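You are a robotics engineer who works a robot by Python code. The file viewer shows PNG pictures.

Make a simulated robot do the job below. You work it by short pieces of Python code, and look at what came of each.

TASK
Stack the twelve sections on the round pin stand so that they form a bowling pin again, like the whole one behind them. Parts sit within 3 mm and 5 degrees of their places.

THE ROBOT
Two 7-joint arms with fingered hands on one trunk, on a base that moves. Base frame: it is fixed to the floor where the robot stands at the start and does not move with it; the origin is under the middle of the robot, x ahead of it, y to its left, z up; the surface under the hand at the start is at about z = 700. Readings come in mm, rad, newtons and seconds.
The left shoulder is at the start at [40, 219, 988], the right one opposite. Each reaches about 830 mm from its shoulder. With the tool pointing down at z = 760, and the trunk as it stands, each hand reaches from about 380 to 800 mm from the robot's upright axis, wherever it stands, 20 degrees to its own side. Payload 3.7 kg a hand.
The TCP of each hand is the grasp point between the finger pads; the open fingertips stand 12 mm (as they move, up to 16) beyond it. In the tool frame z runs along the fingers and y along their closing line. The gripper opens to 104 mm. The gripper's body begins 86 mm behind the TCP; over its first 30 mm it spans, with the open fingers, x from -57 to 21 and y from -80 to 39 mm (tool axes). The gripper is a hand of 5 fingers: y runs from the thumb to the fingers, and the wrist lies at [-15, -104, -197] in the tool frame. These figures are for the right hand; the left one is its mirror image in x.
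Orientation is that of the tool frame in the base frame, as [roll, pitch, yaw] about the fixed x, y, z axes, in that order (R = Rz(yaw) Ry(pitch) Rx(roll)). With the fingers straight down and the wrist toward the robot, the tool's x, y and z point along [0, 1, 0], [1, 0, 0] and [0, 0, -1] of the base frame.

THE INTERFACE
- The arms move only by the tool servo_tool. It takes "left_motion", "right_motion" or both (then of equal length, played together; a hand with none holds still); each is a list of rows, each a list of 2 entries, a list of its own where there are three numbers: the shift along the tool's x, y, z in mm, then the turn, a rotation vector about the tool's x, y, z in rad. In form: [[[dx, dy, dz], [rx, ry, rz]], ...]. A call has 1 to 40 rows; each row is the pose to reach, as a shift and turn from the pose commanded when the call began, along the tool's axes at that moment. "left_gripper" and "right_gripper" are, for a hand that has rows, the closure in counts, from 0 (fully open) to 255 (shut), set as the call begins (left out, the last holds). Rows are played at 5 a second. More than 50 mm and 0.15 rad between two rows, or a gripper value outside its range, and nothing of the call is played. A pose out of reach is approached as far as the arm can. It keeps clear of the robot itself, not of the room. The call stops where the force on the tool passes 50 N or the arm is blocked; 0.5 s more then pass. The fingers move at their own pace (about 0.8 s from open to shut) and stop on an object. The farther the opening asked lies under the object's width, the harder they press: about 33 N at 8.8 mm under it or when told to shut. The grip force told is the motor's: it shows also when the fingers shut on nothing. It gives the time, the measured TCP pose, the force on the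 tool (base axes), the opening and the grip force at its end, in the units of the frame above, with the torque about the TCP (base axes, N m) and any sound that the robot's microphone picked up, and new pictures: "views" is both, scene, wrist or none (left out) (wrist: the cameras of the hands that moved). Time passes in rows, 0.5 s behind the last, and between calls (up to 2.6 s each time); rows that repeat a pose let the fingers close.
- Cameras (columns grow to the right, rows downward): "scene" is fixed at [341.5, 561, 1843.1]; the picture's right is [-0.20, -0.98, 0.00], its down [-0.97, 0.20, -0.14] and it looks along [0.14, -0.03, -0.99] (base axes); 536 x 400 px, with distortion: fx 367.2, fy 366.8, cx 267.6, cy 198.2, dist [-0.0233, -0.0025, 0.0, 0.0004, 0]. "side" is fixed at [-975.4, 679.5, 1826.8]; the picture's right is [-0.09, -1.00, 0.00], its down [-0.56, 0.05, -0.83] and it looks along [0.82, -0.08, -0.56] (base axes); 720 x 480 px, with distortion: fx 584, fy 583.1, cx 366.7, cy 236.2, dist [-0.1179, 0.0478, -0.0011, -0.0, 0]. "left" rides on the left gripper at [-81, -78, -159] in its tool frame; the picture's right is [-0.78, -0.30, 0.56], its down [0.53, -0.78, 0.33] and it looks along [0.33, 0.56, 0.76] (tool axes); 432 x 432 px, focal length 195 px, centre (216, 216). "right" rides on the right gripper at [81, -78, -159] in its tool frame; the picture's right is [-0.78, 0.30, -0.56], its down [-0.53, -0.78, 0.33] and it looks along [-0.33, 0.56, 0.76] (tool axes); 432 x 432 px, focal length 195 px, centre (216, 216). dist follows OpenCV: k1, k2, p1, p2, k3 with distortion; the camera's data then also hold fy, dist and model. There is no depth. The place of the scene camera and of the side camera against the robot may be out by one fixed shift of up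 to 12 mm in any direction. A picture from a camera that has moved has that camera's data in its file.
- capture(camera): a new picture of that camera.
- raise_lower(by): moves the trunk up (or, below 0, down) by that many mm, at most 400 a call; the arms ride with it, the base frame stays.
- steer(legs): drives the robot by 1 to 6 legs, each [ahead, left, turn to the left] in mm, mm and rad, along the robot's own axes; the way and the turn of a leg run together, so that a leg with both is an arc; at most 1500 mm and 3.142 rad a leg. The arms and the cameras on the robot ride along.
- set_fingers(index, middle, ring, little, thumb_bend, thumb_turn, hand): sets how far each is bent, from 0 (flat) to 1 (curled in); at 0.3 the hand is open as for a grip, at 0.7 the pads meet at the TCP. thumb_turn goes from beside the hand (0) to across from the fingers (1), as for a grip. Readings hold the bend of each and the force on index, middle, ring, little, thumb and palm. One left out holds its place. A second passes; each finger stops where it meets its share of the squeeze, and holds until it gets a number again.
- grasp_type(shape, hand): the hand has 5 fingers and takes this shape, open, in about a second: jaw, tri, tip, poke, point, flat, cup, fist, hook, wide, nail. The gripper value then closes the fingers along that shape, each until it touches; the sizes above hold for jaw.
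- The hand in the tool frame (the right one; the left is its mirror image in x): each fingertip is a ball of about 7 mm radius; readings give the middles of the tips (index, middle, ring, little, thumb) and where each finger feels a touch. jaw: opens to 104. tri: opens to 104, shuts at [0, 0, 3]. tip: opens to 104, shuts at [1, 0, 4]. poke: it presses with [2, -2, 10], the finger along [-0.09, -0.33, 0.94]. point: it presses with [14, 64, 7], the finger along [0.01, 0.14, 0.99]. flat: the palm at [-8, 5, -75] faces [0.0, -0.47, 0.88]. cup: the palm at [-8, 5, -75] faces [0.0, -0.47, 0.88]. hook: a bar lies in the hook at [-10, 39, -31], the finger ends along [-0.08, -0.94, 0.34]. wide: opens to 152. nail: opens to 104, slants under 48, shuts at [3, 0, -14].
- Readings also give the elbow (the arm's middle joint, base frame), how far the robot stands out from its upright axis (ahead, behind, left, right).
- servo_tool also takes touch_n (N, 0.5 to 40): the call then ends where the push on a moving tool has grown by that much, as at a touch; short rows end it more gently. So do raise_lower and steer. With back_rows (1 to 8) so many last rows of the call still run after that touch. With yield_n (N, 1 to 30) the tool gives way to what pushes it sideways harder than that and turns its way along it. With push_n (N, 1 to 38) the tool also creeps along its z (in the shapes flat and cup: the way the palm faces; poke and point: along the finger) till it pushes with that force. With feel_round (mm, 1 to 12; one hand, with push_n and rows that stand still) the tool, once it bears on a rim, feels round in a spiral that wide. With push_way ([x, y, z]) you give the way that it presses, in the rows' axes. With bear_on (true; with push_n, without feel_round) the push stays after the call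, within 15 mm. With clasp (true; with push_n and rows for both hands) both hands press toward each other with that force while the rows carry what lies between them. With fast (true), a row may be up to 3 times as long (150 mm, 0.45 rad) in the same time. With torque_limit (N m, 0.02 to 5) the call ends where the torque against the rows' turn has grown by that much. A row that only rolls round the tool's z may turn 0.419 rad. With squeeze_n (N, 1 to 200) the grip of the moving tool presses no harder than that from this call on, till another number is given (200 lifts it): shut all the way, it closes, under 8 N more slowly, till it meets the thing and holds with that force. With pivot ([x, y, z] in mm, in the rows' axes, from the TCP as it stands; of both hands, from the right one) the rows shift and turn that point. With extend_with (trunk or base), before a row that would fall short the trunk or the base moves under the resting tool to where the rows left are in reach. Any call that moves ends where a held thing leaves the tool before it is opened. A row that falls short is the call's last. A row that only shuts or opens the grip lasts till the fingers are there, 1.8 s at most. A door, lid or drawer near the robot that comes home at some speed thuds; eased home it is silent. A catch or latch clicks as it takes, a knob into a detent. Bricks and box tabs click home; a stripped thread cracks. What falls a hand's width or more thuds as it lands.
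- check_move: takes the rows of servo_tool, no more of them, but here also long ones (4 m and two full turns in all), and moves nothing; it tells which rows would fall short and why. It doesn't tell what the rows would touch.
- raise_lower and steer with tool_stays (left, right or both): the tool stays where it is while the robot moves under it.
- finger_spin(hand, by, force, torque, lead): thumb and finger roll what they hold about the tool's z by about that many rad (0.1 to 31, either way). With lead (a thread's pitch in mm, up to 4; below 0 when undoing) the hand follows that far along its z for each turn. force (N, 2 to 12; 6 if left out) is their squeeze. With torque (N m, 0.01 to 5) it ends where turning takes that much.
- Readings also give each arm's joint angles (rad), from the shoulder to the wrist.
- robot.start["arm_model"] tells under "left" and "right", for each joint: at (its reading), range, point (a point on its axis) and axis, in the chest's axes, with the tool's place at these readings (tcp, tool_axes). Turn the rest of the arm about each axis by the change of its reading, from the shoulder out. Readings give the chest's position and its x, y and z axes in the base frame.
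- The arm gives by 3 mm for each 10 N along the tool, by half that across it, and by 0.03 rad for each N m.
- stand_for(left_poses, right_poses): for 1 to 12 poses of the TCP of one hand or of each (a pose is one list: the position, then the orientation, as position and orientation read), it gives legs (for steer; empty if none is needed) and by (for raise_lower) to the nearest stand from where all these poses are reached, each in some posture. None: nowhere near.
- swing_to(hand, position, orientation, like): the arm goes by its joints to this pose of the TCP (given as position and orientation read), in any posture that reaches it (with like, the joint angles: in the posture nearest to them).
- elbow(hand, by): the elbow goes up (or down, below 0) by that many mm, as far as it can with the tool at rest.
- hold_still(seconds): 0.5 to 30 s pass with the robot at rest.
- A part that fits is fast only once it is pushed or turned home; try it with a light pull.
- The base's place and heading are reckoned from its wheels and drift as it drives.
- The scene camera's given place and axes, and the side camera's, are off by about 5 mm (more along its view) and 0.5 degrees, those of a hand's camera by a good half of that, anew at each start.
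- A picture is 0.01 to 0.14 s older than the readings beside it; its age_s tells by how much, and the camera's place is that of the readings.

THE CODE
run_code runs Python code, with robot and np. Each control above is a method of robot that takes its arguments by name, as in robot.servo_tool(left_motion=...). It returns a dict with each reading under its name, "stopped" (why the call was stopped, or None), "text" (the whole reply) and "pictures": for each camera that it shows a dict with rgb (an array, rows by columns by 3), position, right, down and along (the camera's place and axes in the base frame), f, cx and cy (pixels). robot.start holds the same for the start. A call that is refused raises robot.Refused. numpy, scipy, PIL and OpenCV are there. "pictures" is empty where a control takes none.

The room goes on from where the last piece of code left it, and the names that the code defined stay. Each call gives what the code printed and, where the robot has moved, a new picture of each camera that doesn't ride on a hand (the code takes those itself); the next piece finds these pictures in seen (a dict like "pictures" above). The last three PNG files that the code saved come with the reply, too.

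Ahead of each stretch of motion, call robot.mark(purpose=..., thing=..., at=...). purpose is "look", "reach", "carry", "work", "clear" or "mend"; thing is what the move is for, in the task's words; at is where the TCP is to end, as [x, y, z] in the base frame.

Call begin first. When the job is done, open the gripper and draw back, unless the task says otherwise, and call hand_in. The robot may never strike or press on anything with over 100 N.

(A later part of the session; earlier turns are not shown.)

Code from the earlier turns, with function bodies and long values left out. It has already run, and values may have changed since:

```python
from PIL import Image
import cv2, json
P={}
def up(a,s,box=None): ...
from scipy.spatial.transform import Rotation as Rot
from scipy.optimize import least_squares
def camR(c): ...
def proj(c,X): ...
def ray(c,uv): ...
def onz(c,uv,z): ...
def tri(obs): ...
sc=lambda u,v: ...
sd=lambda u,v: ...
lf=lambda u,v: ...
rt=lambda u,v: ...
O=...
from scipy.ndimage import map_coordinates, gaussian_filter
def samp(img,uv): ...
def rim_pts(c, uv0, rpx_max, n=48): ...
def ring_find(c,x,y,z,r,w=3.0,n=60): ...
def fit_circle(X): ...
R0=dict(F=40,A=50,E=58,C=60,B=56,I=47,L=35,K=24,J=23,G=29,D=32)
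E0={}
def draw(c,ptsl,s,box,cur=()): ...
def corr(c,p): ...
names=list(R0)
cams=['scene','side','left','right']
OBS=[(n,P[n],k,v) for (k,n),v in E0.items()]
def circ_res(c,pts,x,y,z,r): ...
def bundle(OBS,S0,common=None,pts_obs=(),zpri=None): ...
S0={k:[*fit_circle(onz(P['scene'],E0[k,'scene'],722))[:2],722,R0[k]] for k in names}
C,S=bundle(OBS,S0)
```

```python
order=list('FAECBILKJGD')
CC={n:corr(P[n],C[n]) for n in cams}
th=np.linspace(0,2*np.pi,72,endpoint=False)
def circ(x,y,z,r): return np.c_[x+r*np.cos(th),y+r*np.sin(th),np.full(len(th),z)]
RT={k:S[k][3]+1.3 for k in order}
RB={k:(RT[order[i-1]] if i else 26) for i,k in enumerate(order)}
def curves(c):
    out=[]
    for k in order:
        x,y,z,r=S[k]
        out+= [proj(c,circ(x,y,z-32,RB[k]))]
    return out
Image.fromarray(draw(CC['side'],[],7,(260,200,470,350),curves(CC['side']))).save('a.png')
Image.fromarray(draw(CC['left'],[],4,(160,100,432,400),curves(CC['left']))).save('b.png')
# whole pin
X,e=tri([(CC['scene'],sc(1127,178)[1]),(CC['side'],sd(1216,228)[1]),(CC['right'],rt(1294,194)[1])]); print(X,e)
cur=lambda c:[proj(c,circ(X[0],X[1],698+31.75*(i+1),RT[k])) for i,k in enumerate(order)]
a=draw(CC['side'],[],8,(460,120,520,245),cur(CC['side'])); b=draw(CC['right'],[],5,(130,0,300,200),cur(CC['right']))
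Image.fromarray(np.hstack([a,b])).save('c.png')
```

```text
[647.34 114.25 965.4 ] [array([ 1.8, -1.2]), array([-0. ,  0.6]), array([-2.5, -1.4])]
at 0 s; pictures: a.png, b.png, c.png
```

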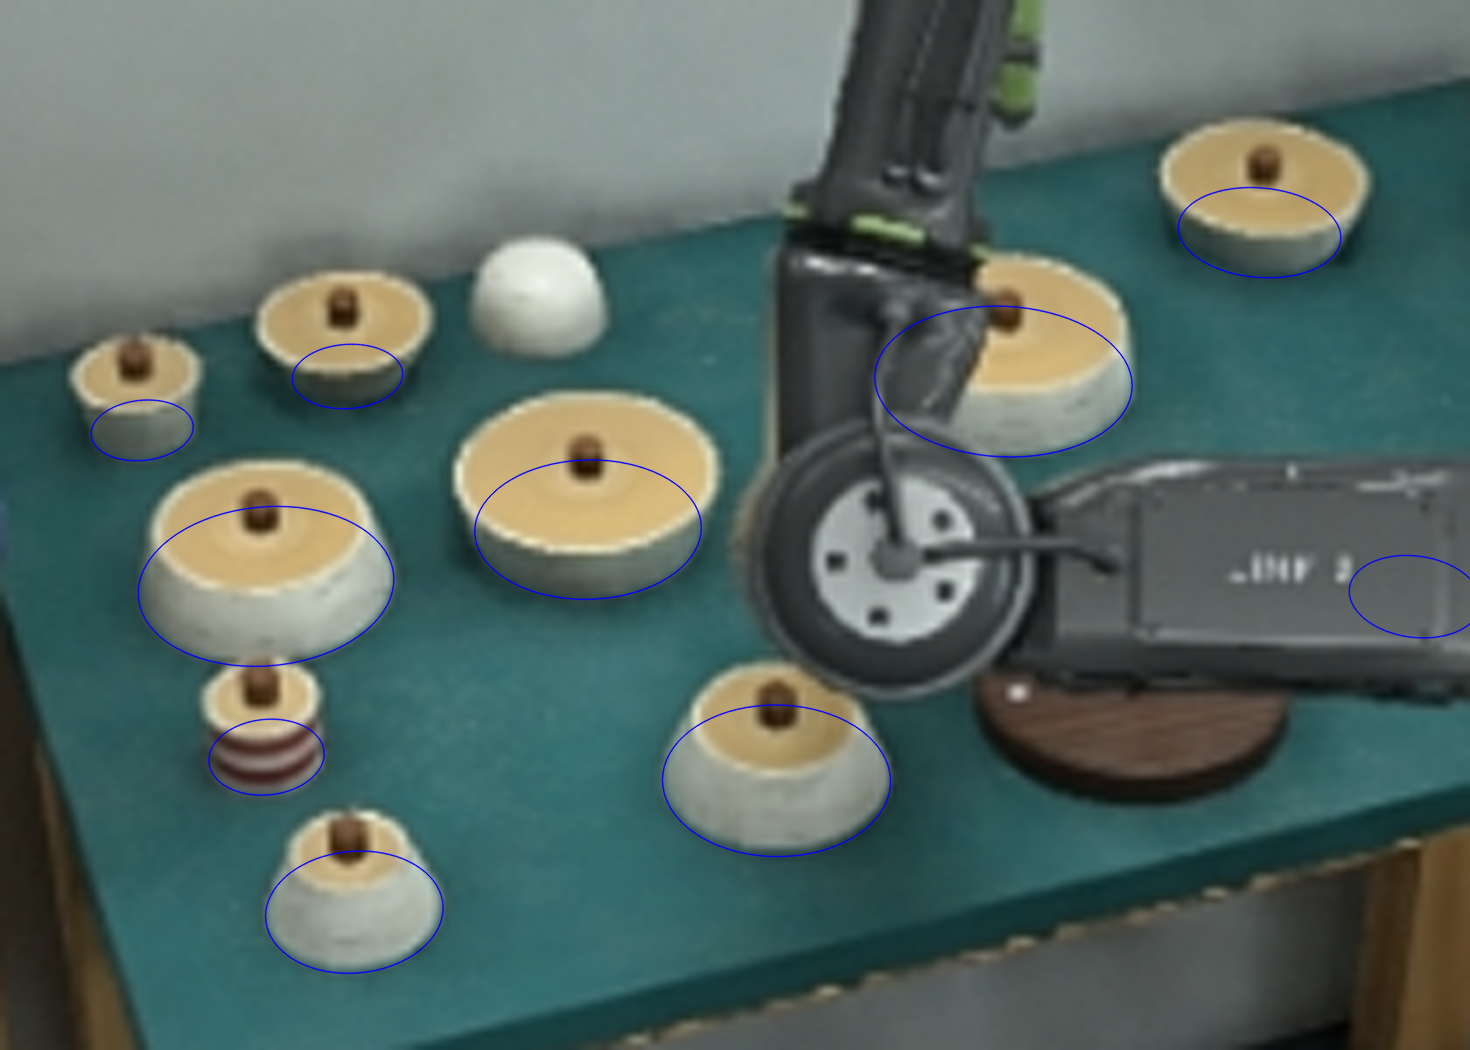

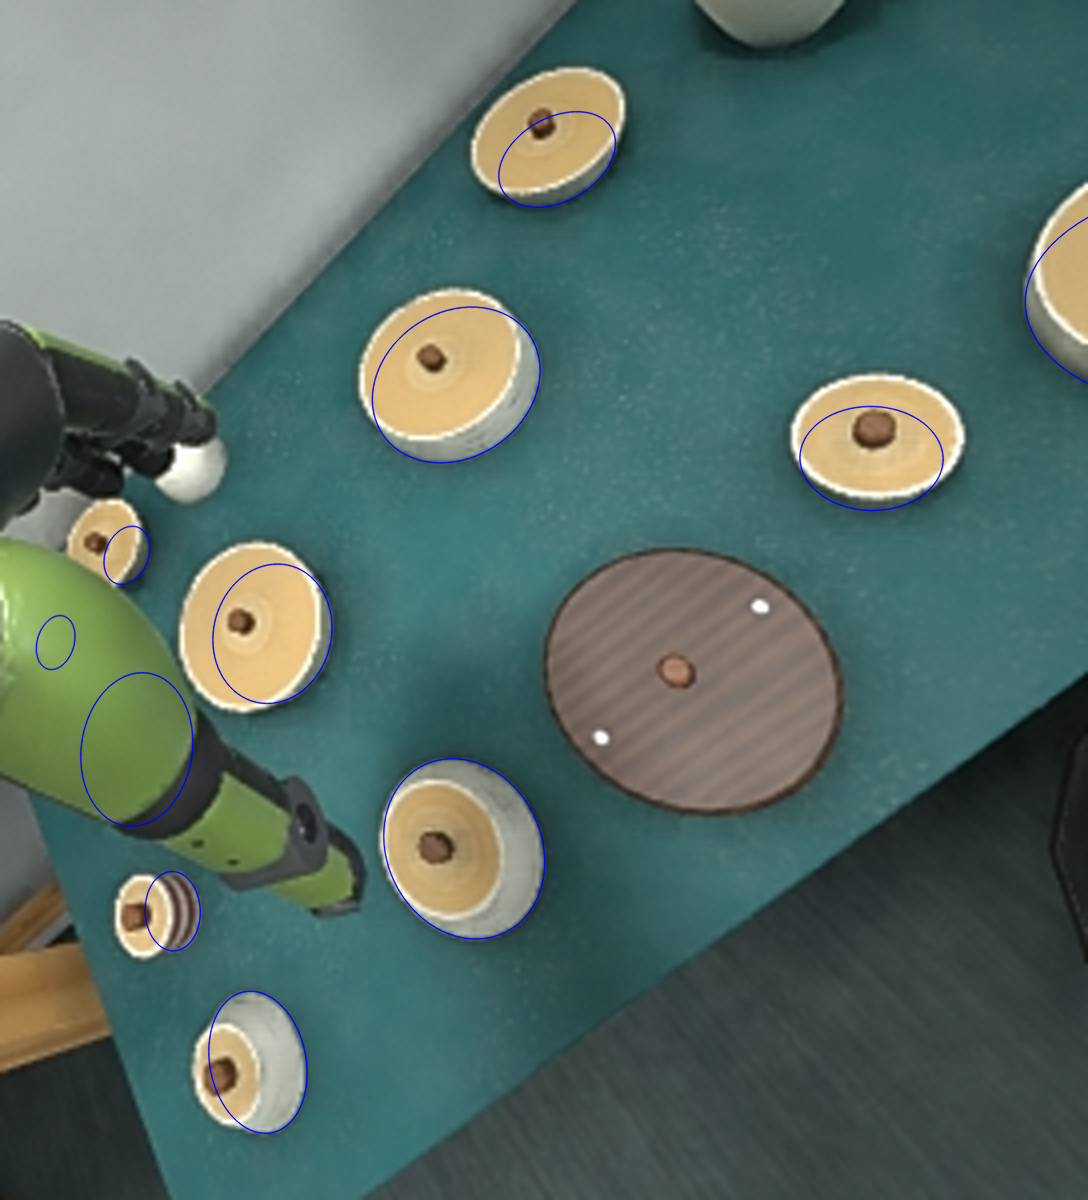

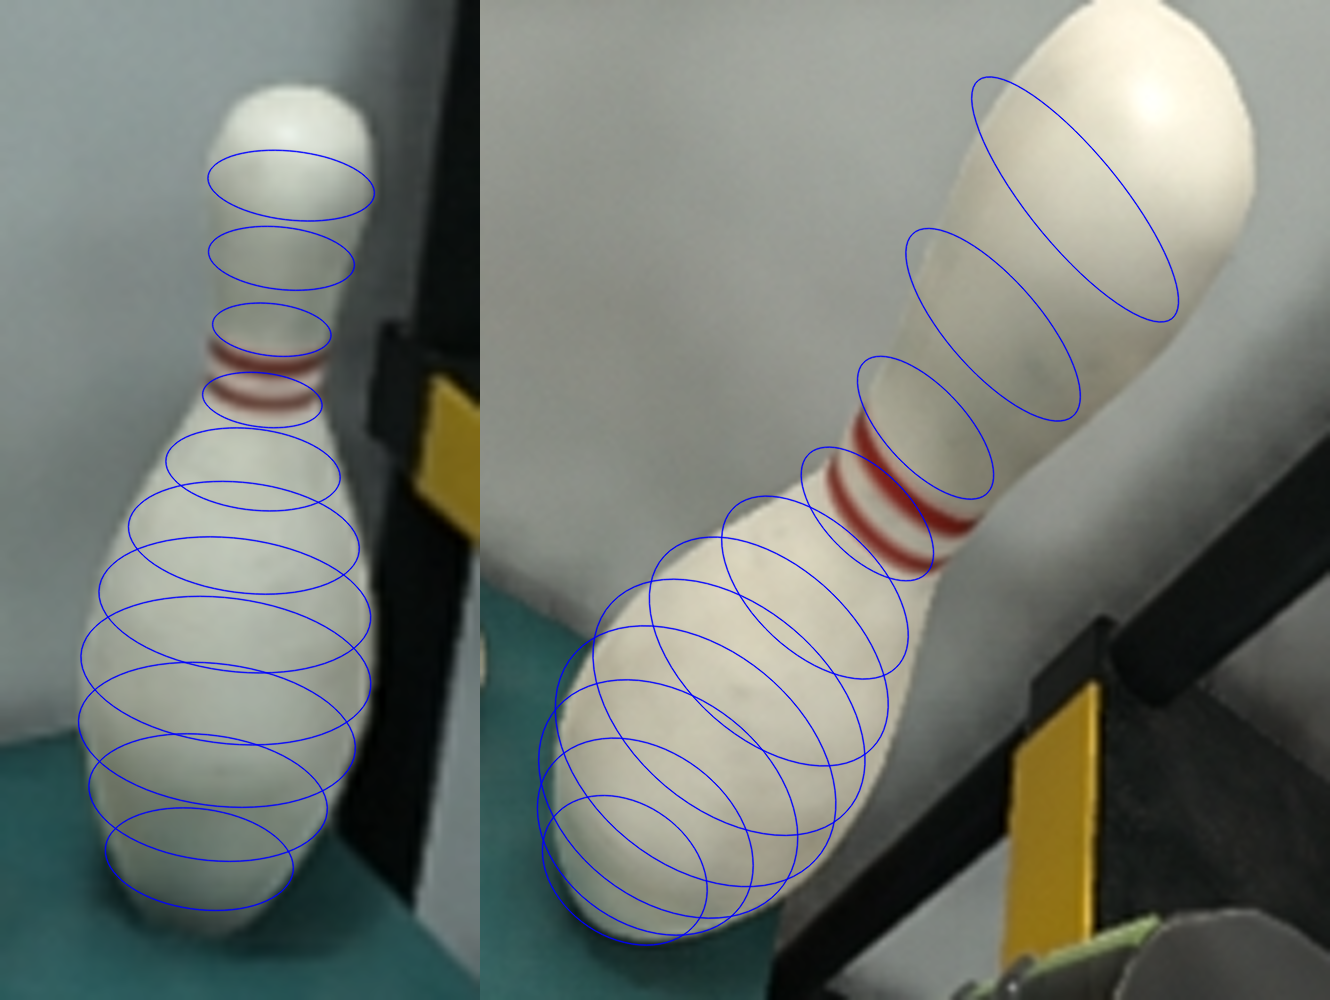

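```python
cs,cd,cl,cr=[CC[n] for n in cams]
cor={'FL':onz(cs,sc(293,1135)[1],699)[0],'FR':onz(cs,sc(1305,643)[1],699)[0],'BL':onz(cs,sc(38,547)[1],699)[0],'BR':onz(cs,sc(1016,107)[1],699)[0]}
print(cor); v=cor['FL']-cor['FR']+cor['BL']-cor['BR']; v/=np.linalg.norm(v); u=np.array([v[1],-v[0],0]); print(u,v,np.degrees(np.arctan2(u[1],u[0])))
uv=lambda X:np.array([X[0]*u[0]+X[1]*u[1],X[0]*v[0]+X[1]*v[1]])
for k in cor: print(k,uv(cor[k]))
H0,e=tri([(cs,sc(388,452)[1]),(cd,sd(435,615)[1])]); print('H',H0,e,uv(H0))
for k in order: print(k,uv(S[k]))
print('screws',tri([(cs,sc(824,744)[1]),(cl,lf(700,503)[1])]),tri([(cd,sd(777,894)[1]),(cl,lf(620,569)[1])]))
print(onz(cl,[lf(700,503)[1],lf(620,569)[1]],715), onz(cl,lf(658,535)[1],727))
print('wall-floor',[uv(p) for p in onz(cd,[[340,385],[440,350],[130,440],[10,470]],0)])
print('base front',[uv(p) for p in onz(cs,[sc(1105,768)[1],sc(880,900)[1]],250)])
print('pin',uv(X))
Image.fromarray(up(P['side']['rgb'],2)).save('a.png')
Image.fromarray(up(P['scene']['rgb'],2.5)).save('b.png')
```

```text
{'FL': array([127.36, 791.74, 699.  ]), 'FR': array([335.85, -56.54, 699.  ]), 'BL': array([607.72, 911.19, 699.  ]), 'BR': array([817.15,  60.8 , 699.  ])}
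[0.97 0.24 0.  ] [-0.24  0.97  0.  ] 13.821883711874557
FL [312.82 738.39]
FR [ 312.62 -135.14]
BL [807.81 739.61]
BR [ 808.02 -136.18]
H [626.07 625.02 710.63] [array([ 0.1, -0. ]), array([-0.1, -0. ])] [757.26 457.35]
F [748.07 555.16]
A [715.84  96.67]
E [596.99 483.69]
C [393.5  15.5]
B [639.99 265.43]
I [606.45 629.44]
L [412.65 460.05]
K [392.81 646.16]
J [493.37 657.18]
G [735.76 656.64]
D [430.39 155.86]
screws (array([334.04, 340.4 , 719.58]), [array([-0.1,  0. ]), array([ 0.1, -0.1])]) (array([308.67, 441.99, 720.09]), [array([0.1, 0. ]), array([-0.1,  0. ])])
[[334.72 340.19 715.  ]
 [309.23 442.44 715.  ]] [[322.11 390.92 727.  ]]
wall-floor [array([762.95, 460.38]), array([809.46,  -9.08]), array([ 750.23, 1289.78]), array([ 744.4 , 1717.17])]
base front [array([ 229.06, -104.93]), array([208.63, 180.48])]
pin [655.89 -43.71]
at 0 s; pictures: a.png, b.png
```

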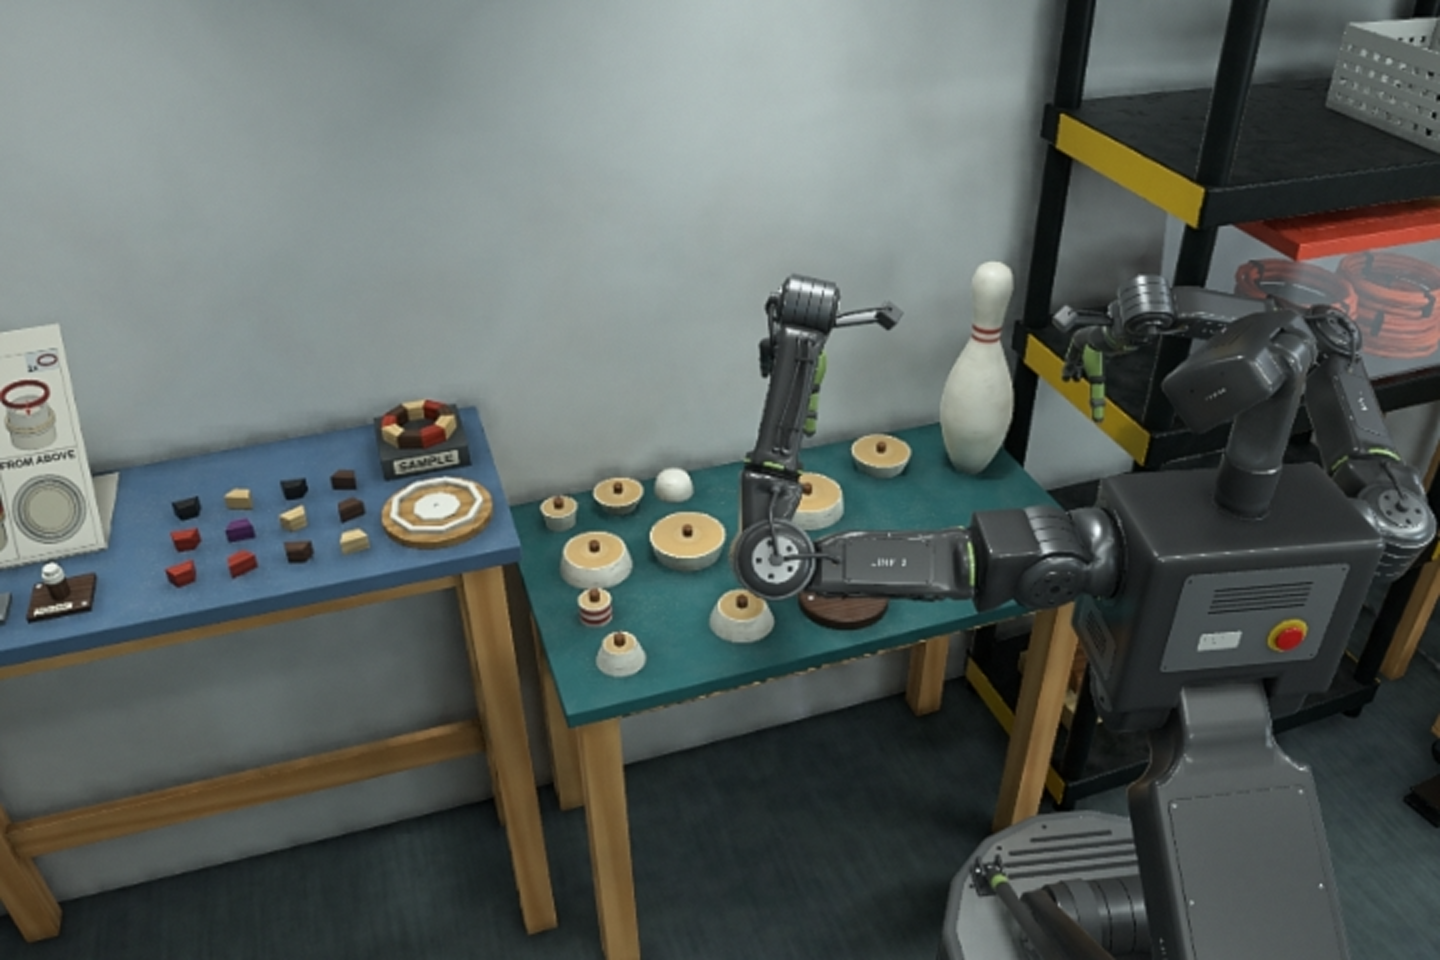

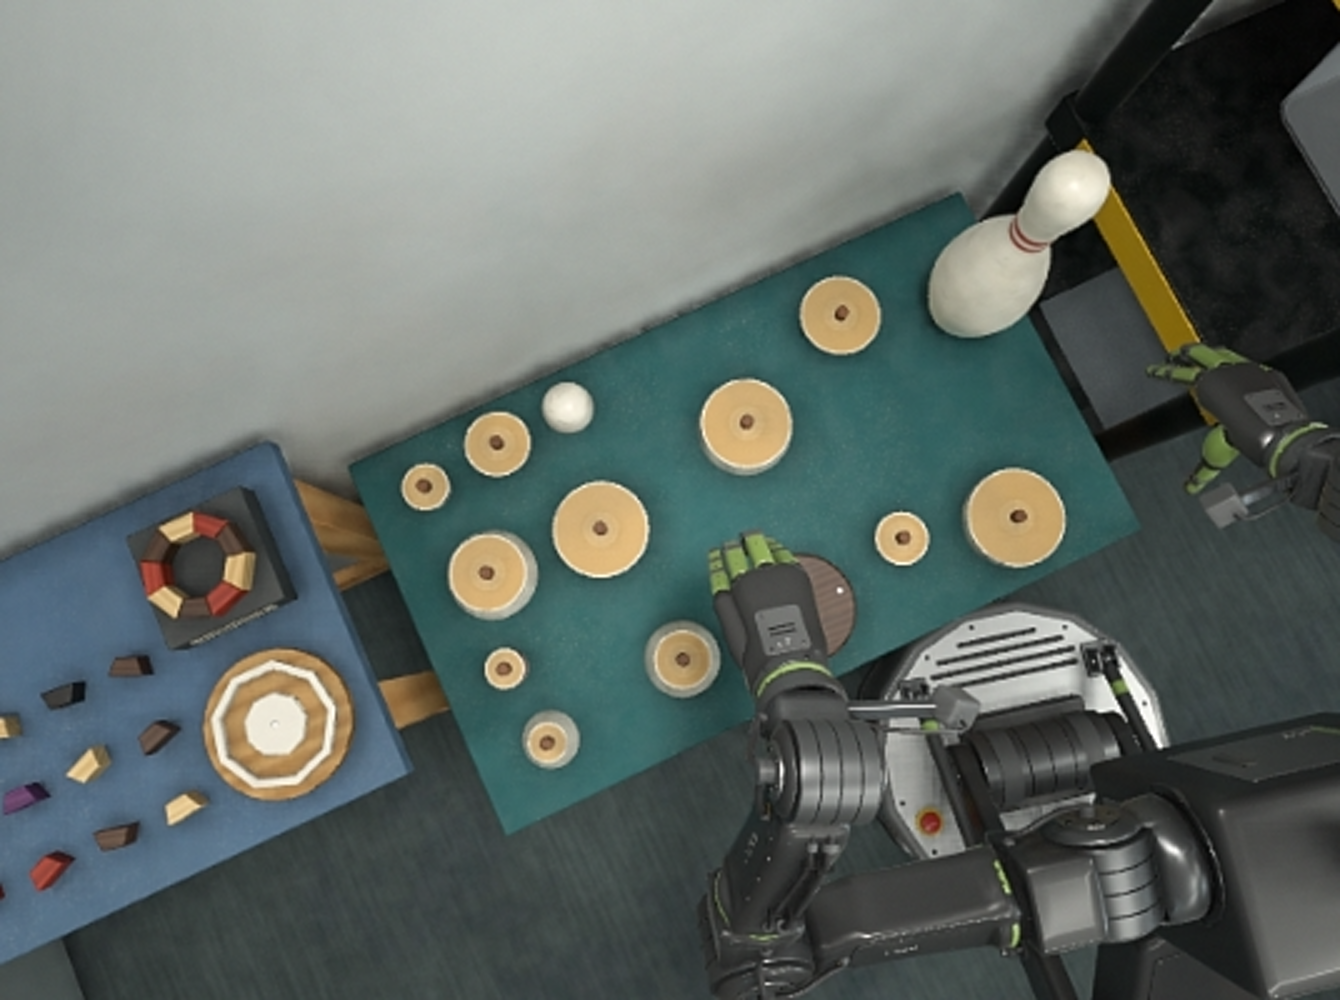

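```python
print('wall',[uv(p) for p in onz(cd,np.array([[640,762],[900,698],[100,893],[400,822]])/2-.25,0)])
for a,b in [((411,770),(519,541)),((272,441),(475,406))]:
    Xb,e=tri([(cs,np.array(a)/2.5-.3),(cd,np.array(b)/2-.25)]); print('blue',Xb,uv(Xb),e)
Xs,e=tri([(cs,np.array((1082,143))/2.5-.3),(cd,np.array((1028,335))/2-.25)]); print('shelf',Xs,uv(Xs),e)
print('legs',[uv(p) for p in onz(cd,np.array([[915,713],[568,808],[540,933]])/2-.25,0)])
AM=robot.start['arm_model']
def fk(h,q,pts=False):
    m=AM[h]; R=np.eye(3); t=np.zeros(3); P_=[];A_=[]
    for i in range(7):
        p=np.array(m['point'][i]); a=np.array(m['axis'][i]); a=a/np.linalg.norm(a)
        P_.append(R@p+t); A_.append(R@a)
        Ri=Rot.from_rotvec(a*(q[i]-m['at'][i])).as_matrix()
        t=R@(p-Ri@p)+t; R=R@Ri
    T=R@np.array(m['tcp'])+t; Rt=R@np.array(m['tool_axes']).T
    return (T,Rt,np.array(P_),np.array(A_)) if pts else (T,Rt)
def Rdown(yaw):
    c,s=np.cos(yaw),np.sin(yaw); return np.array([[-s,c,0],[c,s,0],[0,0,-1.]]).T
def ik(h,T,R,q0,n=60,mar=0.08):
    m=AM[h]; rg=np.array(m['range']); lo=rg[:,0]+mar; hi=rg[:,1]-mar; q=np.clip(np.array(q0,float),lo,hi)
    for it in range(n):
        t,Rt,Pp,A=fk(h,q,True)
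        e=np.r_[(T-t)/300,Rot.from_matrix(R@Rt.T).as_rotvec()]
        if np.linalg.norm(e)<1e-3: break
        J=np.vstack([np.cross(A,t-Pp).T/300,A.T]); free=np.ones(7,bool)
        for _ in range(3):
            Jf=J*free; dq=Jf.T@np.linalg.solve(Jf@Jf.T+2e-3*np.eye(6),e)
            bad=((q>=hi-1e-6)&(dq>0))|((q<=lo+1e-6)&(dq<0))
            if not bad.any(): break
            free&=~bad
        dq*=min(1,0.3/abs(dq).max()); q=np.clip(q+dq,lo,hi)
    return q,np.linalg.norm(e)*300,Pp
ST=np.array([321.5,391.2,715.])
S['H']=np.array([626,625,731,32.])
def test(bu,bv,hd,cz,h,X,yaw):
    b=bu*u+bv*v+[0,0,cz]; Rb=Rot.from_euler('z',hd).as_matrix()
    return ik(h,Rb.T@(X-b),Rb.T@Rdown(yaw),AM[h]['at'])
hd=np.radians(13.8)
for bu,bv in [(0,230),(-30,250),(20,230)]:
  print('base',bu,bv)
  for h,ks in (('left','FEBILKJGH'),('right','ACBD')):
    for k in ks:
        print(h,k,[[int(test(bu,bv,hd,cz,h,np.array([*S[k][:2],718]),hd+np.radians(y))[1]) for y in (-60,-30,0,30,60)] for cz in (987,1100)])
  for h in('left','right'):
    for z in (735,900,1000,1110):
        print(h,'stand',z,[[int(test(bu,bv,hd,cz,h,np.array([*ST[:2],z]),hd+np.radians(y))[1]) for y in (-60,-30,0,30,60)] for cz in (987,1100)])
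```

```text
wall [array([811.69, 532.16]), array([802.03, -52.52]), array([ 810.85, 1583.75]), array([ 810.21, 1020.86])]
blue [243.98 839.26 900.1 ] [437.41 756.67] [array([-1.5,  0.2]), array([1.4, 0.3])]
blue [604.61 929.16 894.99] [809.08 757.81] [array([-0.9,  0. ]), array([0.7, 0.2])]
shelf [765.99  -3.93 893.67] [ 742.87 -186.81] [array([ 0.1, -0. ]), array([-0.1,  0. ])]
legs [array([750.22, -63.21]), array([741.49, 699.45]), array([478.62, 811.81])]
base 0 230
left F [[158, 125, 114, 126, 155], [215, 186, 180, 189, 211]]
left E [[49, 17, 18, 44, 81], [117, 93, 94, 112, 140]]
left B [[152, 146, 161, 191, 229], [214, 209, 223, 245, 275]]
left I [[71, 30, 0, 5, 35], [132, 99, 76, 81, 103]]
left L [[0, 0, 0, 0, 22], [0, 0, 0, 0, 87]]
left K [[0, 0, 0, 0, 0], [0, 0, 0, 0, 0]]
left J [[0, 0, 0, 0, 0], [0, 0, 0, 0, 0]]
left G [[166, 126, 101, 104, 128], [227, 185, 164, 167, 186]]
left H [[169, 146, 144, 162, 194], [228, 209, 208, 220, 246]]
right A [[114, 0, 0, 56, 159], [42, 11, 0, 60, 182]]
right C [[0, 0, 0, 0, 34], [0, 0, 6, 0, 11]]
right B [[29, 0, 0, 0, 93], [45, 4, 0, 0, 85]]
right D [[0, 0, 0, 0, 0], [0, 0, 0, 0, 0]]
left stand 735 [[3, 18, 51, 89, 123], [0, 88, 113, 143, 171]]
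left stand 900 [[0, 0, 11, 55, 96], [0, 0, 32, 72, 108]]
left stand 1000 [[0, 0, 28, 63, 101], [0, 0, 12, 55, 98]]
left stand 1110 [[1, 11, 45, 81, 122], [0, 0, 29, 63, 100]]
right stand 735 [[0, 0, 0, 0, 0], [0, 0, 0, 0, 0]]
right stand 900 [[0, 0, 0, 0, 0], [0, 0, 0, 0, 0]]
right stand 1000 [[0, 0, 0, 0, 0], [0, 0, 0, 0, 0]]
right stand 1110 [[16, 0, 0, 0, 0], [0, 0, 0, 0, 0]]
base -30 250
left F [[181, 151, 142, 155, 183], [238, 212, 205, 214, 238]]
left E [[69, 44, 46, 71, 107], [137, 116, 117, 136, 164]]
left B [[182, 176, 191, 221, 256], [241, 237, 250, 271, 300]]
left I [[88, 46, 20, 30, 60], [148, 114, 95, 102, 124]]
left L [[0, 0, 0, 7, 41], [0, 0, 0, 77, 103]]
left K [[0, 0, 0, 0, 0], [0, 0, 0, 0, 0]]
left J [[19, 0, 0, 0, 0], [0, 0, 0, 0, 0]]
left G [[183, 144, 125, 129, 154], [248, 204, 189, 191, 211]]
left H [[197, 176, 174, 192, 225], [253, 236, 235, 247, 273]]
right A [[42, 9, 0, 82, 155], [62, 140, 18, 81, 142]]
right C [[0, 0, 0, 0, 51], [0, 0, 0, 0, 28]]
right B [[37, 0, 0, 0, 96], [55, 15, 0, 7, 138]]
right D [[0, 0, 0, 0, 6], [0, 0, 0, 0, 0]]
left stand 735 [[28, 39, 70, 107, 142], [98, 106, 129, 160, 189]]
left stand 900 [[0, 0, 31, 74, 120], [5, 17, 51, 91, 128]]
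left stand 1000 [[0, 3, 59, 87, 121], [0, 0, 31, 75, 123]]
left stand 1110 [[41, 48, 86, 104, 143], [0, 3, 58, 87, 121]]
right stand 735 [[0, 0, 0, 0, 0], [0, 0, 0, 0, 0]]
right stand 900 [[0, 0, 0, 0, 0], [0, 0, 0, 0, 0]]
right stand 1000 [[0, 0, 0, 0, 0], [0, 0, 0, 0, 0]]
right stand 1110 [[11, 0, 0, 0, 0], [0, 0, 0, 0, 0]]
base 20 230
left F [[143, 109, 98, 111, 140], [201, 172, 163, 172, 198]]
left E [[37, 3, 6, 33, 70], [106, 81, 83, 102, 130]]
left B [[139, 134, 151, 182, 220], [203, 199, 214, 236, 266]]
left I [[58, 17, 0, 0, 21], [0, 0, 0, 69, 91]]
left L [[0, 0, 0, 0, 19], [0, 0, 0, 0, 90]]
left K [[0, 0, 0, 0, 0], [0, 0, 0, 0, 0]]
left J [[0, 0, 0, 0, 0], [0, 0, 0, 0, 0]]
left G [[152, 111, 84, 88, 112], [205, 172, 150, 152, 171]]
left H [[154, 130, 128, 148, 180], [212, 195, 193, 207, 233]]
right A [[6, 0, 0, 42, 153], [114, 0, 0, 47, 70]]
right C [[0, 0, 8, 0, 31], [0, 0, 13, 0, 7]]
right B [[17, 0, 0, 0, 107], [34, 0, 0, 0, 109]]
right D [[0, 0, 0, 0, 0], [0, 0, 0, 0, 0]]
left stand 735 [[0, 16, 50, 88, 121], [0, 85, 111, 141, 169]]
left stand 900 [[0, 0, 10, 54, 93], [0, 0, 31, 71, 106]]
left stand 1000 [[0, 0, 23, 61, 98], [0, 0, 11, 54, 95]]
left stand 1110 [[0, 2, 43, 77, 118], [0, 0, 23, 60, 97]]
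right stand 735 [[0, 0, 0, 0, 0], [0, 0, 0, 0, 0]]
right stand 900 [[0, 0, 0, 0, 0], [0, 0, 0, 0, 0]]
right stand 1000 [[0, 0, 0, 0, 0], [0, 0, 0, 0, 0]]
right stand 1110 [[13, 0, 0, 0, 0], [0, 0, 0, 0, 0]]
at 0 s; pictures: none, as the robot has not moved
```

```python
qr=np.array(AM['right']['at']); print(fk('right',qr)); print(fk('left',qr))
qL=qr+np.array([0,0,0,0,np.pi,-2*qr[5],np.pi]); print(qL,fk('left',qL))
# base features
for a,b in [((1183,803),(1089,753)),((1034,803),(1004,694))]:
    print(tri([(cs,sc(*a)[1]),(cr,rt(*b)[1])]))
for a,b in [((1253,848),(1095,790)),((1136,808),(1058,731)),((1014,833),(975,708))]:
    print(tri([(cs,sc(*a)[1]),(cr,rt(*b)[1])]))
def rpy(R): return Rot.from_matrix(R).as_euler('xyz')
def pose(X,yaw): return [float(a) for a in X]+[float(a) for a in rpy(Rdown(yaw))]
g=lambda k,y,z=718:pose([*S[k][:2],z],hd+np.radians(y))
Lp=[g('F',60),g('H',60),g('G',0),g('I',0),g('K',0),g('L',0),pose([*ST[:2],735],hd-0.5),pose([*ST[:2],1000],hd-0.5)]
Rp=[g('A',0),g('C',0),g('D',0),g('B',0),pose([*ST[:2],780],hd+0.5)]
try: print(robot.stand_for(left_poses=Lp,right_poses=Rp))
except Exception as e: print(e)
```

```text
(array([423.7,  26.3, -14.4]), array([[-0.,  1.,  0.],
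       [ 1.,  0.,  0.],
       [ 0.,  0., -1.]]))
(array([423.62, -30.63, -14.73]), array([[ 0.,  1.,  0.],
       [ 1., -0.,  0.],
       [ 0.,  0., -1.]]))
[ 1.88  0.22 -1.28  1.82  1.29 -1.85  1.52] (array([423.58, -30.58, -14.67]), array([[ 0.,  1.,  0.],
       [ 1., -0.,  0.],
       [ 0.,  0., -1.]]))
(array([ 187.38, -133.87,  228.97]), [array([1. , 0.9]), array([-0. , -1.9])])
(array([227.01,  38.28, 250.28]), [array([-0.1, -0.1]), array([-0.1,  0.2])])
(array([ 142.97, -164.57,  279.1 ]), [array([-1.8, -1.5]), array([0.3, 3.5])])
(array([201.4 , -66.62, 255.46]), [array([-0.3, -0.4]), array([-0.1,  0.8])])
(array([199.1 ,  63.48, 238.16]), [array([-0.1, -0.1]), array([-0.1,  0.2])])
{'stopped': None, 'text': 'legs: [[75.0, 450.0, 0.0]]\nby: 200.0', 'legs': [[75.0, 450.0, 0.0]], 'by': 200.0, 'pictures': {}}
at 0 s; pictures: scene, side
```

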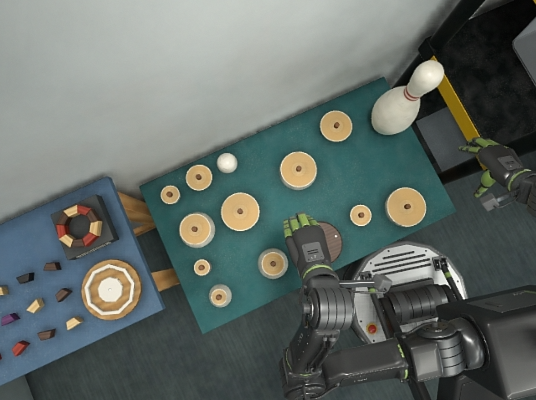

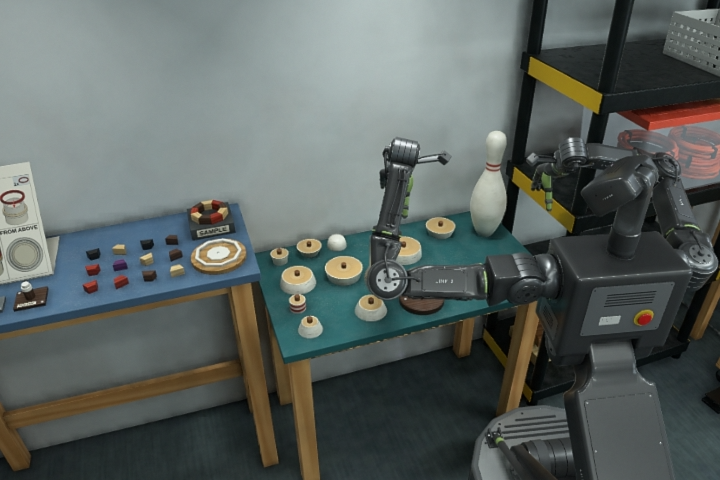

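```python
SEED={'left':np.array([1.6,0.6,-1.0,1.5,1.3,-1.3,1.0]),'right':np.array([1.6,0.6,-1.0,1.5,1.3-np.pi,1.3,1.0-np.pi])}
def ik2(h,T,R,q0=None,n=80):
    m=AM[h]; rg=np.array(m['range']); mid=rg.mean(1); half=(rg[:,1]-rg[:,0])/2
    def f(q):
        t,Rt=fk(h,q); 
        return np.r_[(T-t)/2,Rot.from_matrix(R@Rt.T).as_rotvec()*150,0.5*((q-mid)/half)**4]
    s=least_squares(f,np.clip(SEED[h] if q0 is None else q0,rg[:,0]+.06,rg[:,1]-.06),bounds=(rg[:,0]+.05,rg[:,1]-.05),max_nfev=n)
    q=s.x; t,Rt,Pp,A=fk(h,q,True)
    return q,np.linalg.norm(s.fun[:6])*2,Pp
def test(bu,bv,cz,h,UVZ,yaw):
    b=np.array([bu,bv,cz]); q,e,Pp=ik2(h,np.array(UVZ)-b,Rdown(np.radians(yaw))); return q,e,Pp+b
import time; t0=time.time()
for bu,bv in [(80,240)]:
  for h,lst in (('left',[('F',60),('F',45),('H',60),('G',0),('G',20),('I',0),('E',0),('L',0),('K',0),('K',30),('J',20)]),('right',[('A',0),('C',0),('B',0),('D',0),('D',-30)])):
    for k,y in lst:
      for cz in (987,1100):
        q,e,Pp=test(bu,bv,cz,h,[*uv(S[k]),718],y); print(h,k,y,cz,round(e),q,'elb',Pp[3].round())
  for h,sg in(('left',-1),('right',1)):
    for z,cz in ((735,987),(900,987),(1000,987),(1110,987),(1110,1100),(1110,1200)):
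      for y in (0,30,60):
        q,e,Pp=test(bu,bv,cz,h,[*uv(ST),z],sg*y); print(h,'stand',z,cz,sg*y,round(e),q,'elb',Pp[3].round())
print(time.time()-t0)
```

```text
left F 60 987 0 [ 1.44  0.45 -1.57  0.89  0.87 -1.42  1.57] elb [411. 577. 951.]
left F 60 1100 0 [ 1.16  0.31 -1.27  0.62  0.54 -1.26  1.51] elb [405. 535. 985.]
left F 45 987 0 [ 1.39  0.56 -1.47  1.03  0.81 -1.32  1.37] elb [395. 608. 941.]
left F 45 1100 0 [ 1.11  0.43 -1.21  0.81  0.53 -1.17  1.32] elb [388. 572. 975.]
left H 60 987 0 [ 1.46  0.21 -1.61  0.74  0.9  -1.48  1.65] elb [432. 505. 953.]
left H 60 1100 0 [ 1.22  0.03 -1.32  0.35  0.56 -1.25  1.57] elb [419. 446. 995.]
left G 0 987 0 [ 1.18  0.81 -1.03  0.96  1.16 -0.97  0.09] elb [338. 674. 910.]
left G 0 1100 0 [ 0.98  0.65 -0.85  0.72  1.08 -0.79 -0.09] elb [345. 637. 967.]
left G 20 987 0 [ 1.22  0.8  -1.16  1.05  0.92 -1.04  0.64] elb [342. 673. 917.]
left G 20 1100 0 [ 0.98  0.65 -0.94  0.83  0.75 -0.86  0.56] elb [343. 637. 965.]
left I 0 987 0 [ 0.98  1.22 -1.06  1.7   1.06 -0.97  0.53] elb [228. 749. 927.]
left I 0 1100 0 [ 0.69  1.09 -0.97  1.55  0.88 -0.77  0.54] elb [231. 731. 985.]
left E 0 987 0 [ 1.19  1.01 -1.33  1.92  0.82 -1.17  1.01] elb [294. 715. 923.]
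left E 0 1100 0 [ 0.79  0.89 -1.15  1.76  0.56 -1.03  0.97] elb [277. 693. 959.]
left L 0 987 34 [ 1.53  1.22 -1.89  2.46  0.68 -1.22  1.44] elb [247. 748. 978.]
left L 0 1100 0 [ 0.36  1.12 -1.08  2.38  0.17 -1.24  1.31] elb [182. 736. 962.]
left K 0 987 0 [ 0.74  1.95 -1.26  2.34  0.85 -0.52  0.91] elb [  56.  758. 1066.]
left K 0 1100 0 [ 0.28  1.71 -1.15  2.16  0.1  -0.46  1.53] elb [ 120.  774. 1128.]
left K 30 987 0 [ 0.67  1.83 -1.14  2.46  0.62 -1.04  1.61] elb [  86.  768. 1044.]
left K 30 1100 0 [ 0.2   1.59 -1.02  2.26  0.2  -0.99  1.85] elb [ 132.  774. 1093.]
left J 20 987 0 [ 0.46  1.56 -0.72  2.13  0.83 -1.02  1.16] elb [140. 774. 981.]
left J 20 1100 0 [ 0.38  1.39 -0.92  1.96  0.5  -0.87  1.31] elb [ 158.  766. 1039.]
right A 0 987 0 [ 1.55  0.51 -1.78  1.35 -2.12  0.98 -2.06] elb [ 406. -119.  977.]
right A 0 1100 0 [ 1.35  0.43 -1.84  1.18 -2.27  0.79 -1.98] elb [ 408.  -95. 1031.]
right C 0 987 50 [ 0.2   0.84 -0.34  2.46 -2.56  1.69 -2.33] elb [ 181. -213.  778.]
right C 0 1100 27 [-0.12  0.97 -0.44  2.41 -2.81  1.28 -2.22] elb [ 115. -238.  912.]
right B 0 987 0 [ 1.6   0.17 -1.85  1.46 -2.18  1.19 -1.64] elb [436. -15. 991.]
right B 0 1100 0 [ 1.38  0.11 -1.93  1.29 -2.38  1.05 -1.57] elb [ 430.    4. 1034.]
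right D 0 987 0 [ 1.7   0.53 -2.02  2.43 -2.4   1.51 -1.1 ] elb [ 402. -125. 1014.]
right D 0 1100 0 [ 1.36  0.5  -2.13  2.24 -2.76  1.47 -1.09] elb [ 397. -119. 1030.]
right D -30 987 0 [ 1.88  0.23 -2.13  2.3  -2.01  1.57 -0.5 ] elb [ 421.  -37. 1071.]
right D -30 1100 0 [ 1.46  0.25 -2.19  2.12 -2.38  1.65 -0.53] elb [ 428.  -44. 1055.]
left stand 735 987 0 5 [ 1.7   0.43 -1.94  2.46  0.83 -1.61  2.11] elb [ 414.  573. 1018.]
left stand 735 987 -30 11 [ 1.52  0.72 -1.78  2.46  0.74 -1.27  1.37] elb [370. 652. 973.]
left stand 735 987 -60 0 [ 1.14  0.88 -1.35  2.4   1.02 -1.11  0.48] elb [319. 689. 902.]
left stand 900 987 0 0 [ 2.27  0.53 -1.71  2.42  1.51 -1.46  1.89] elb [ 339.  600. 1168.]
left stand 900 987 -30 0 [ 2.03  0.76 -1.53  2.44  1.45 -1.3   1.25] elb [ 337.  661. 1097.]
left stand 900 987 -60 0 [ 1.79  0.87 -1.35  2.34  1.64 -1.17  0.51] elb [ 333.  687. 1040.]
left stand 1000 987 0 0 [ 2.43  0.57 -1.57  2.21  1.78 -1.56  1.64] elb [ 302.  612. 1198.]
left stand 1000 987 -30 0 [ 2.22  0.74 -1.41  2.23  1.77 -1.4   1.08] elb [ 314.  656. 1141.]
left stand 1000 987 -60 0 [ 2.    0.81 -1.25  2.14  1.92 -1.31  0.44] elb [ 329.  672. 1092.]
left stand 1110 987 0 0 [ 2.57  0.53 -1.51  1.88  1.94 -1.7   1.39] elb [ 271.  599. 1229.]
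left stand 1110 987 -30 0 [ 2.39  0.65 -1.34  1.9   1.96 -1.56  0.89] elb [ 296.  634. 1185.]
left stand 1110 987 -60 0 [ 2.2   0.68 -1.2   1.82  2.1  -1.5   0.35] elb [ 323.  643. 1147.]
left stand 1110 1100 0 0 [ 2.42  0.57 -1.57  2.22  1.77 -1.55  1.65] elb [ 303.  611. 1310.]
left stand 1110 1100 -30 0 [ 2.22  0.74 -1.41  2.24  1.76 -1.4   1.08] elb [ 315.  657. 1253.]
left stand 1110 1100 -60 0 [ 2.    0.81 -1.26  2.15  1.92 -1.3   0.44] elb [ 329.  673. 1204.]
left stand 1110 1200 0 0 [ 2.26  0.53 -1.72  2.43  1.5  -1.46  1.9 ] elb [ 340.  600. 1380.]
left stand 1110 1200 -30 0 [ 2.02  0.76 -1.54  2.45  1.43 -1.3   1.26] elb [ 338.  661. 1308.]
left stand 1110 1200 -60 0 [ 1.78  0.87 -1.35  2.34  1.63 -1.16  0.51] elb [ 333.  687. 1251.]
right stand 735 987 0 0 [ 1.85 -0.07 -1.95  2.14 -2.07  1.49 -0.85] elb [ 425.   58. 1066.]
right stand 735 987 30 0 [ 1.69  0.18 -1.88  2.24 -2.32  1.31 -1.43] elb [ 433.  -20. 1019.]
right stand 735 987 60 0 [ 1.57  0.37 -1.78  2.2  -2.23  0.99 -2.15] elb [422. -79. 982.]
right stand 900 987 0 0 [ 2.29  0.06 -1.7   2.08 -1.57  1.43 -1.13] elb [ 360.   18. 1194.]
right stand 900 987 30 0 [ 2.12  0.26 -1.61  2.18 -1.73  1.26 -1.64] elb [ 386.  -44. 1148.]
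right stand 900 987 60 0 [ 1.94  0.4  -1.52  2.14 -1.64  1.07 -2.32] elb [ 399.  -86. 1095.]
right stand 1000 987 0 0 [ 2.44  0.13 -1.58  1.9  -1.35  1.52 -1.37] elb [ 324.   -3. 1229.]
right stand 1000 987 30 0 [ 2.26  0.29 -1.46  1.99 -1.46  1.35 -1.86] elb [ 356.  -53. 1186.]
right stand 1000 987 60 0 [ 2.02  0.37 -1.29  1.96 -1.4   1.28 -2.46] elb [ 390.  -78. 1123.]
right stand 1110 987 0 0 [ 2.59  0.12 -1.53  1.59 -1.2   1.65 -1.65] elb [ 286.   -1. 1257.]
right stand 1110 987 30 0 [ 2.41  0.26 -1.37  1.68 -1.26  1.5  -2.09] elb [ 325.  -43. 1222.]
right stand 1110 987 60 0 [ 2.17  0.28 -1.16  1.64 -1.23  1.47 -2.61] elb [ 371.  -53. 1168.]
right stand 1110 1100 0 0 [ 2.44  0.13 -1.59  1.91 -1.36  1.51 -1.37] elb [ 325.   -2. 1341.]
right stand 1110 1100 30 0 [ 2.26  0.29 -1.47  2.   -1.46  1.35 -1.85] elb [ 357.  -53. 1298.]
right stand 1110 1100 60 0 [ 2.01  0.37 -1.3   1.97 -1.41  1.27 -2.46] elb [ 391.  -78. 1235.]
right stand 1110 1200 0 0 [ 2.28  0.06 -1.71  2.09 -1.58  1.43 -1.12] elb [ 362.   18. 1406.]
right stand 1110 1200 30 0 [ 2.11  0.26 -1.62  2.18 -1.74  1.26 -1.63] elb [ 387.  -44. 1359.]
right stand 1110 1200 60 0 [ 1.93  0.4  -1.53  2.14 -1.65  1.07 -2.32] elb [ 400.  -86. 1308.]
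12.121366500854492
at 0 s; pictures: none, as the robot has not moved
```

```python
print('shelf front',[uv(p) for p in onz(cd,np.array([[1150,437],[1028,335]])/2-.25,894)])
tgt=55*u+290*v; thd=np.arctan2(u[1],u[0]); d=tgt[:2]-[3.4,2.9]
c_,s_=np.cos(thd/2),np.sin(thd/2); leg=np.array([c_*d[0]+s_*d[1],-s_*d[0]+c_*d[1]])/np.sinc(thd/2/np.pi)
print(leg,thd)
robot.mark(purpose='reach',thing='standing place at the pin stand, for the bottom section',at=[190,820,1036])
r=robot.steer(legs=[[float(leg[0]),float(leg[1]),float(thd)]]); print(r['text']); last=r
P1={c:robot.capture(camera=c)['pictures'][c] for c in cams}
Image.fromarray(np.hstack([up(P1['left']['rgb'],2),up(P1['right']['rgb'],2)])).save('c.png')
```

```text
shelf front [array([ 391.55, -188.52]), array([ 742.42, -186.69])]
[ 16.02 292.75] 0.24123737959998628
clock: 2.8
left_position: [182.9, 815.2, 1035.5]
left_orientation: [-3.14, 0.001, 1.817]
left_wrist_force: [-0.2, -0.2, -0.3]
left_moment: [-0.01, -0.01, 0.03]
left_opening: 103.7
left_finger_force: 0.1
left_shape: jaw
left_bend: [0.3, 0.3, 0.3, 0.3, 0.3, 0.97]
left_finger forces: [0.0, 0.0, 0.0, 0.0, 0.0, 0.1]
left_fingertips: [[-6.1, 58.0, 2.9], [11.4, 59.0, 3.5], [28.5, 60.2, -0.6], [42.4, 57.0, -19.3], [-0.4, -59.2, 2.4]]
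left_joint angles: [0.11, 1.573, 0.824, 1.843, 1.653, -1.847, 0.286]
left_elbow: [-101.8, 821.2, 1004.8]
right_position: [383.0, 421.9, 971.7]
right_orientation: [3.141, 0.002, 1.819]
right_wrist_force: [0.2, -0.7, 0.5]
right_moment: [0.03, 0.02, -0.02]
right_opening: 103.7
right_finger_force: 0.1
right_shape: jaw
right_bend: [0.3, 0.3, 0.3, 0.3, 0.3, 0.97]
right_finger forces: [0.0, 0.1, 0.0, 0.0, 0.0, 0.0]
right_fingertips: [[5.9, 57.8, 4.0], [-11.0, 57.8, 4.7], [-27.3, 58.8, -0.4], [-42.8, 57.0, -18.4], [-0.1, -58.7, 2.2]]
right_joint angles: [1.88, 0.215, -1.281, 1.817, -1.848, 1.848, -1.627]
right_elbow: [372.7, 111.0, 1088.9]
trunk travel left (down, up): [-225.0, 246.0]
robot x, y, heading: [-21.6, 289.7, 0.251]
stands out: [501.0, 428.0, 596.0, 326.0]
chest position: [-20.3, 290.1, 987.8]
chest axes: [[0.9695, 0.2451, -0.0004], [-0.2451, 0.9695, -0.0021], [-0.0001, 0.0021, 1.0]]
at 3 s; pictures: scene, side, c.png
```

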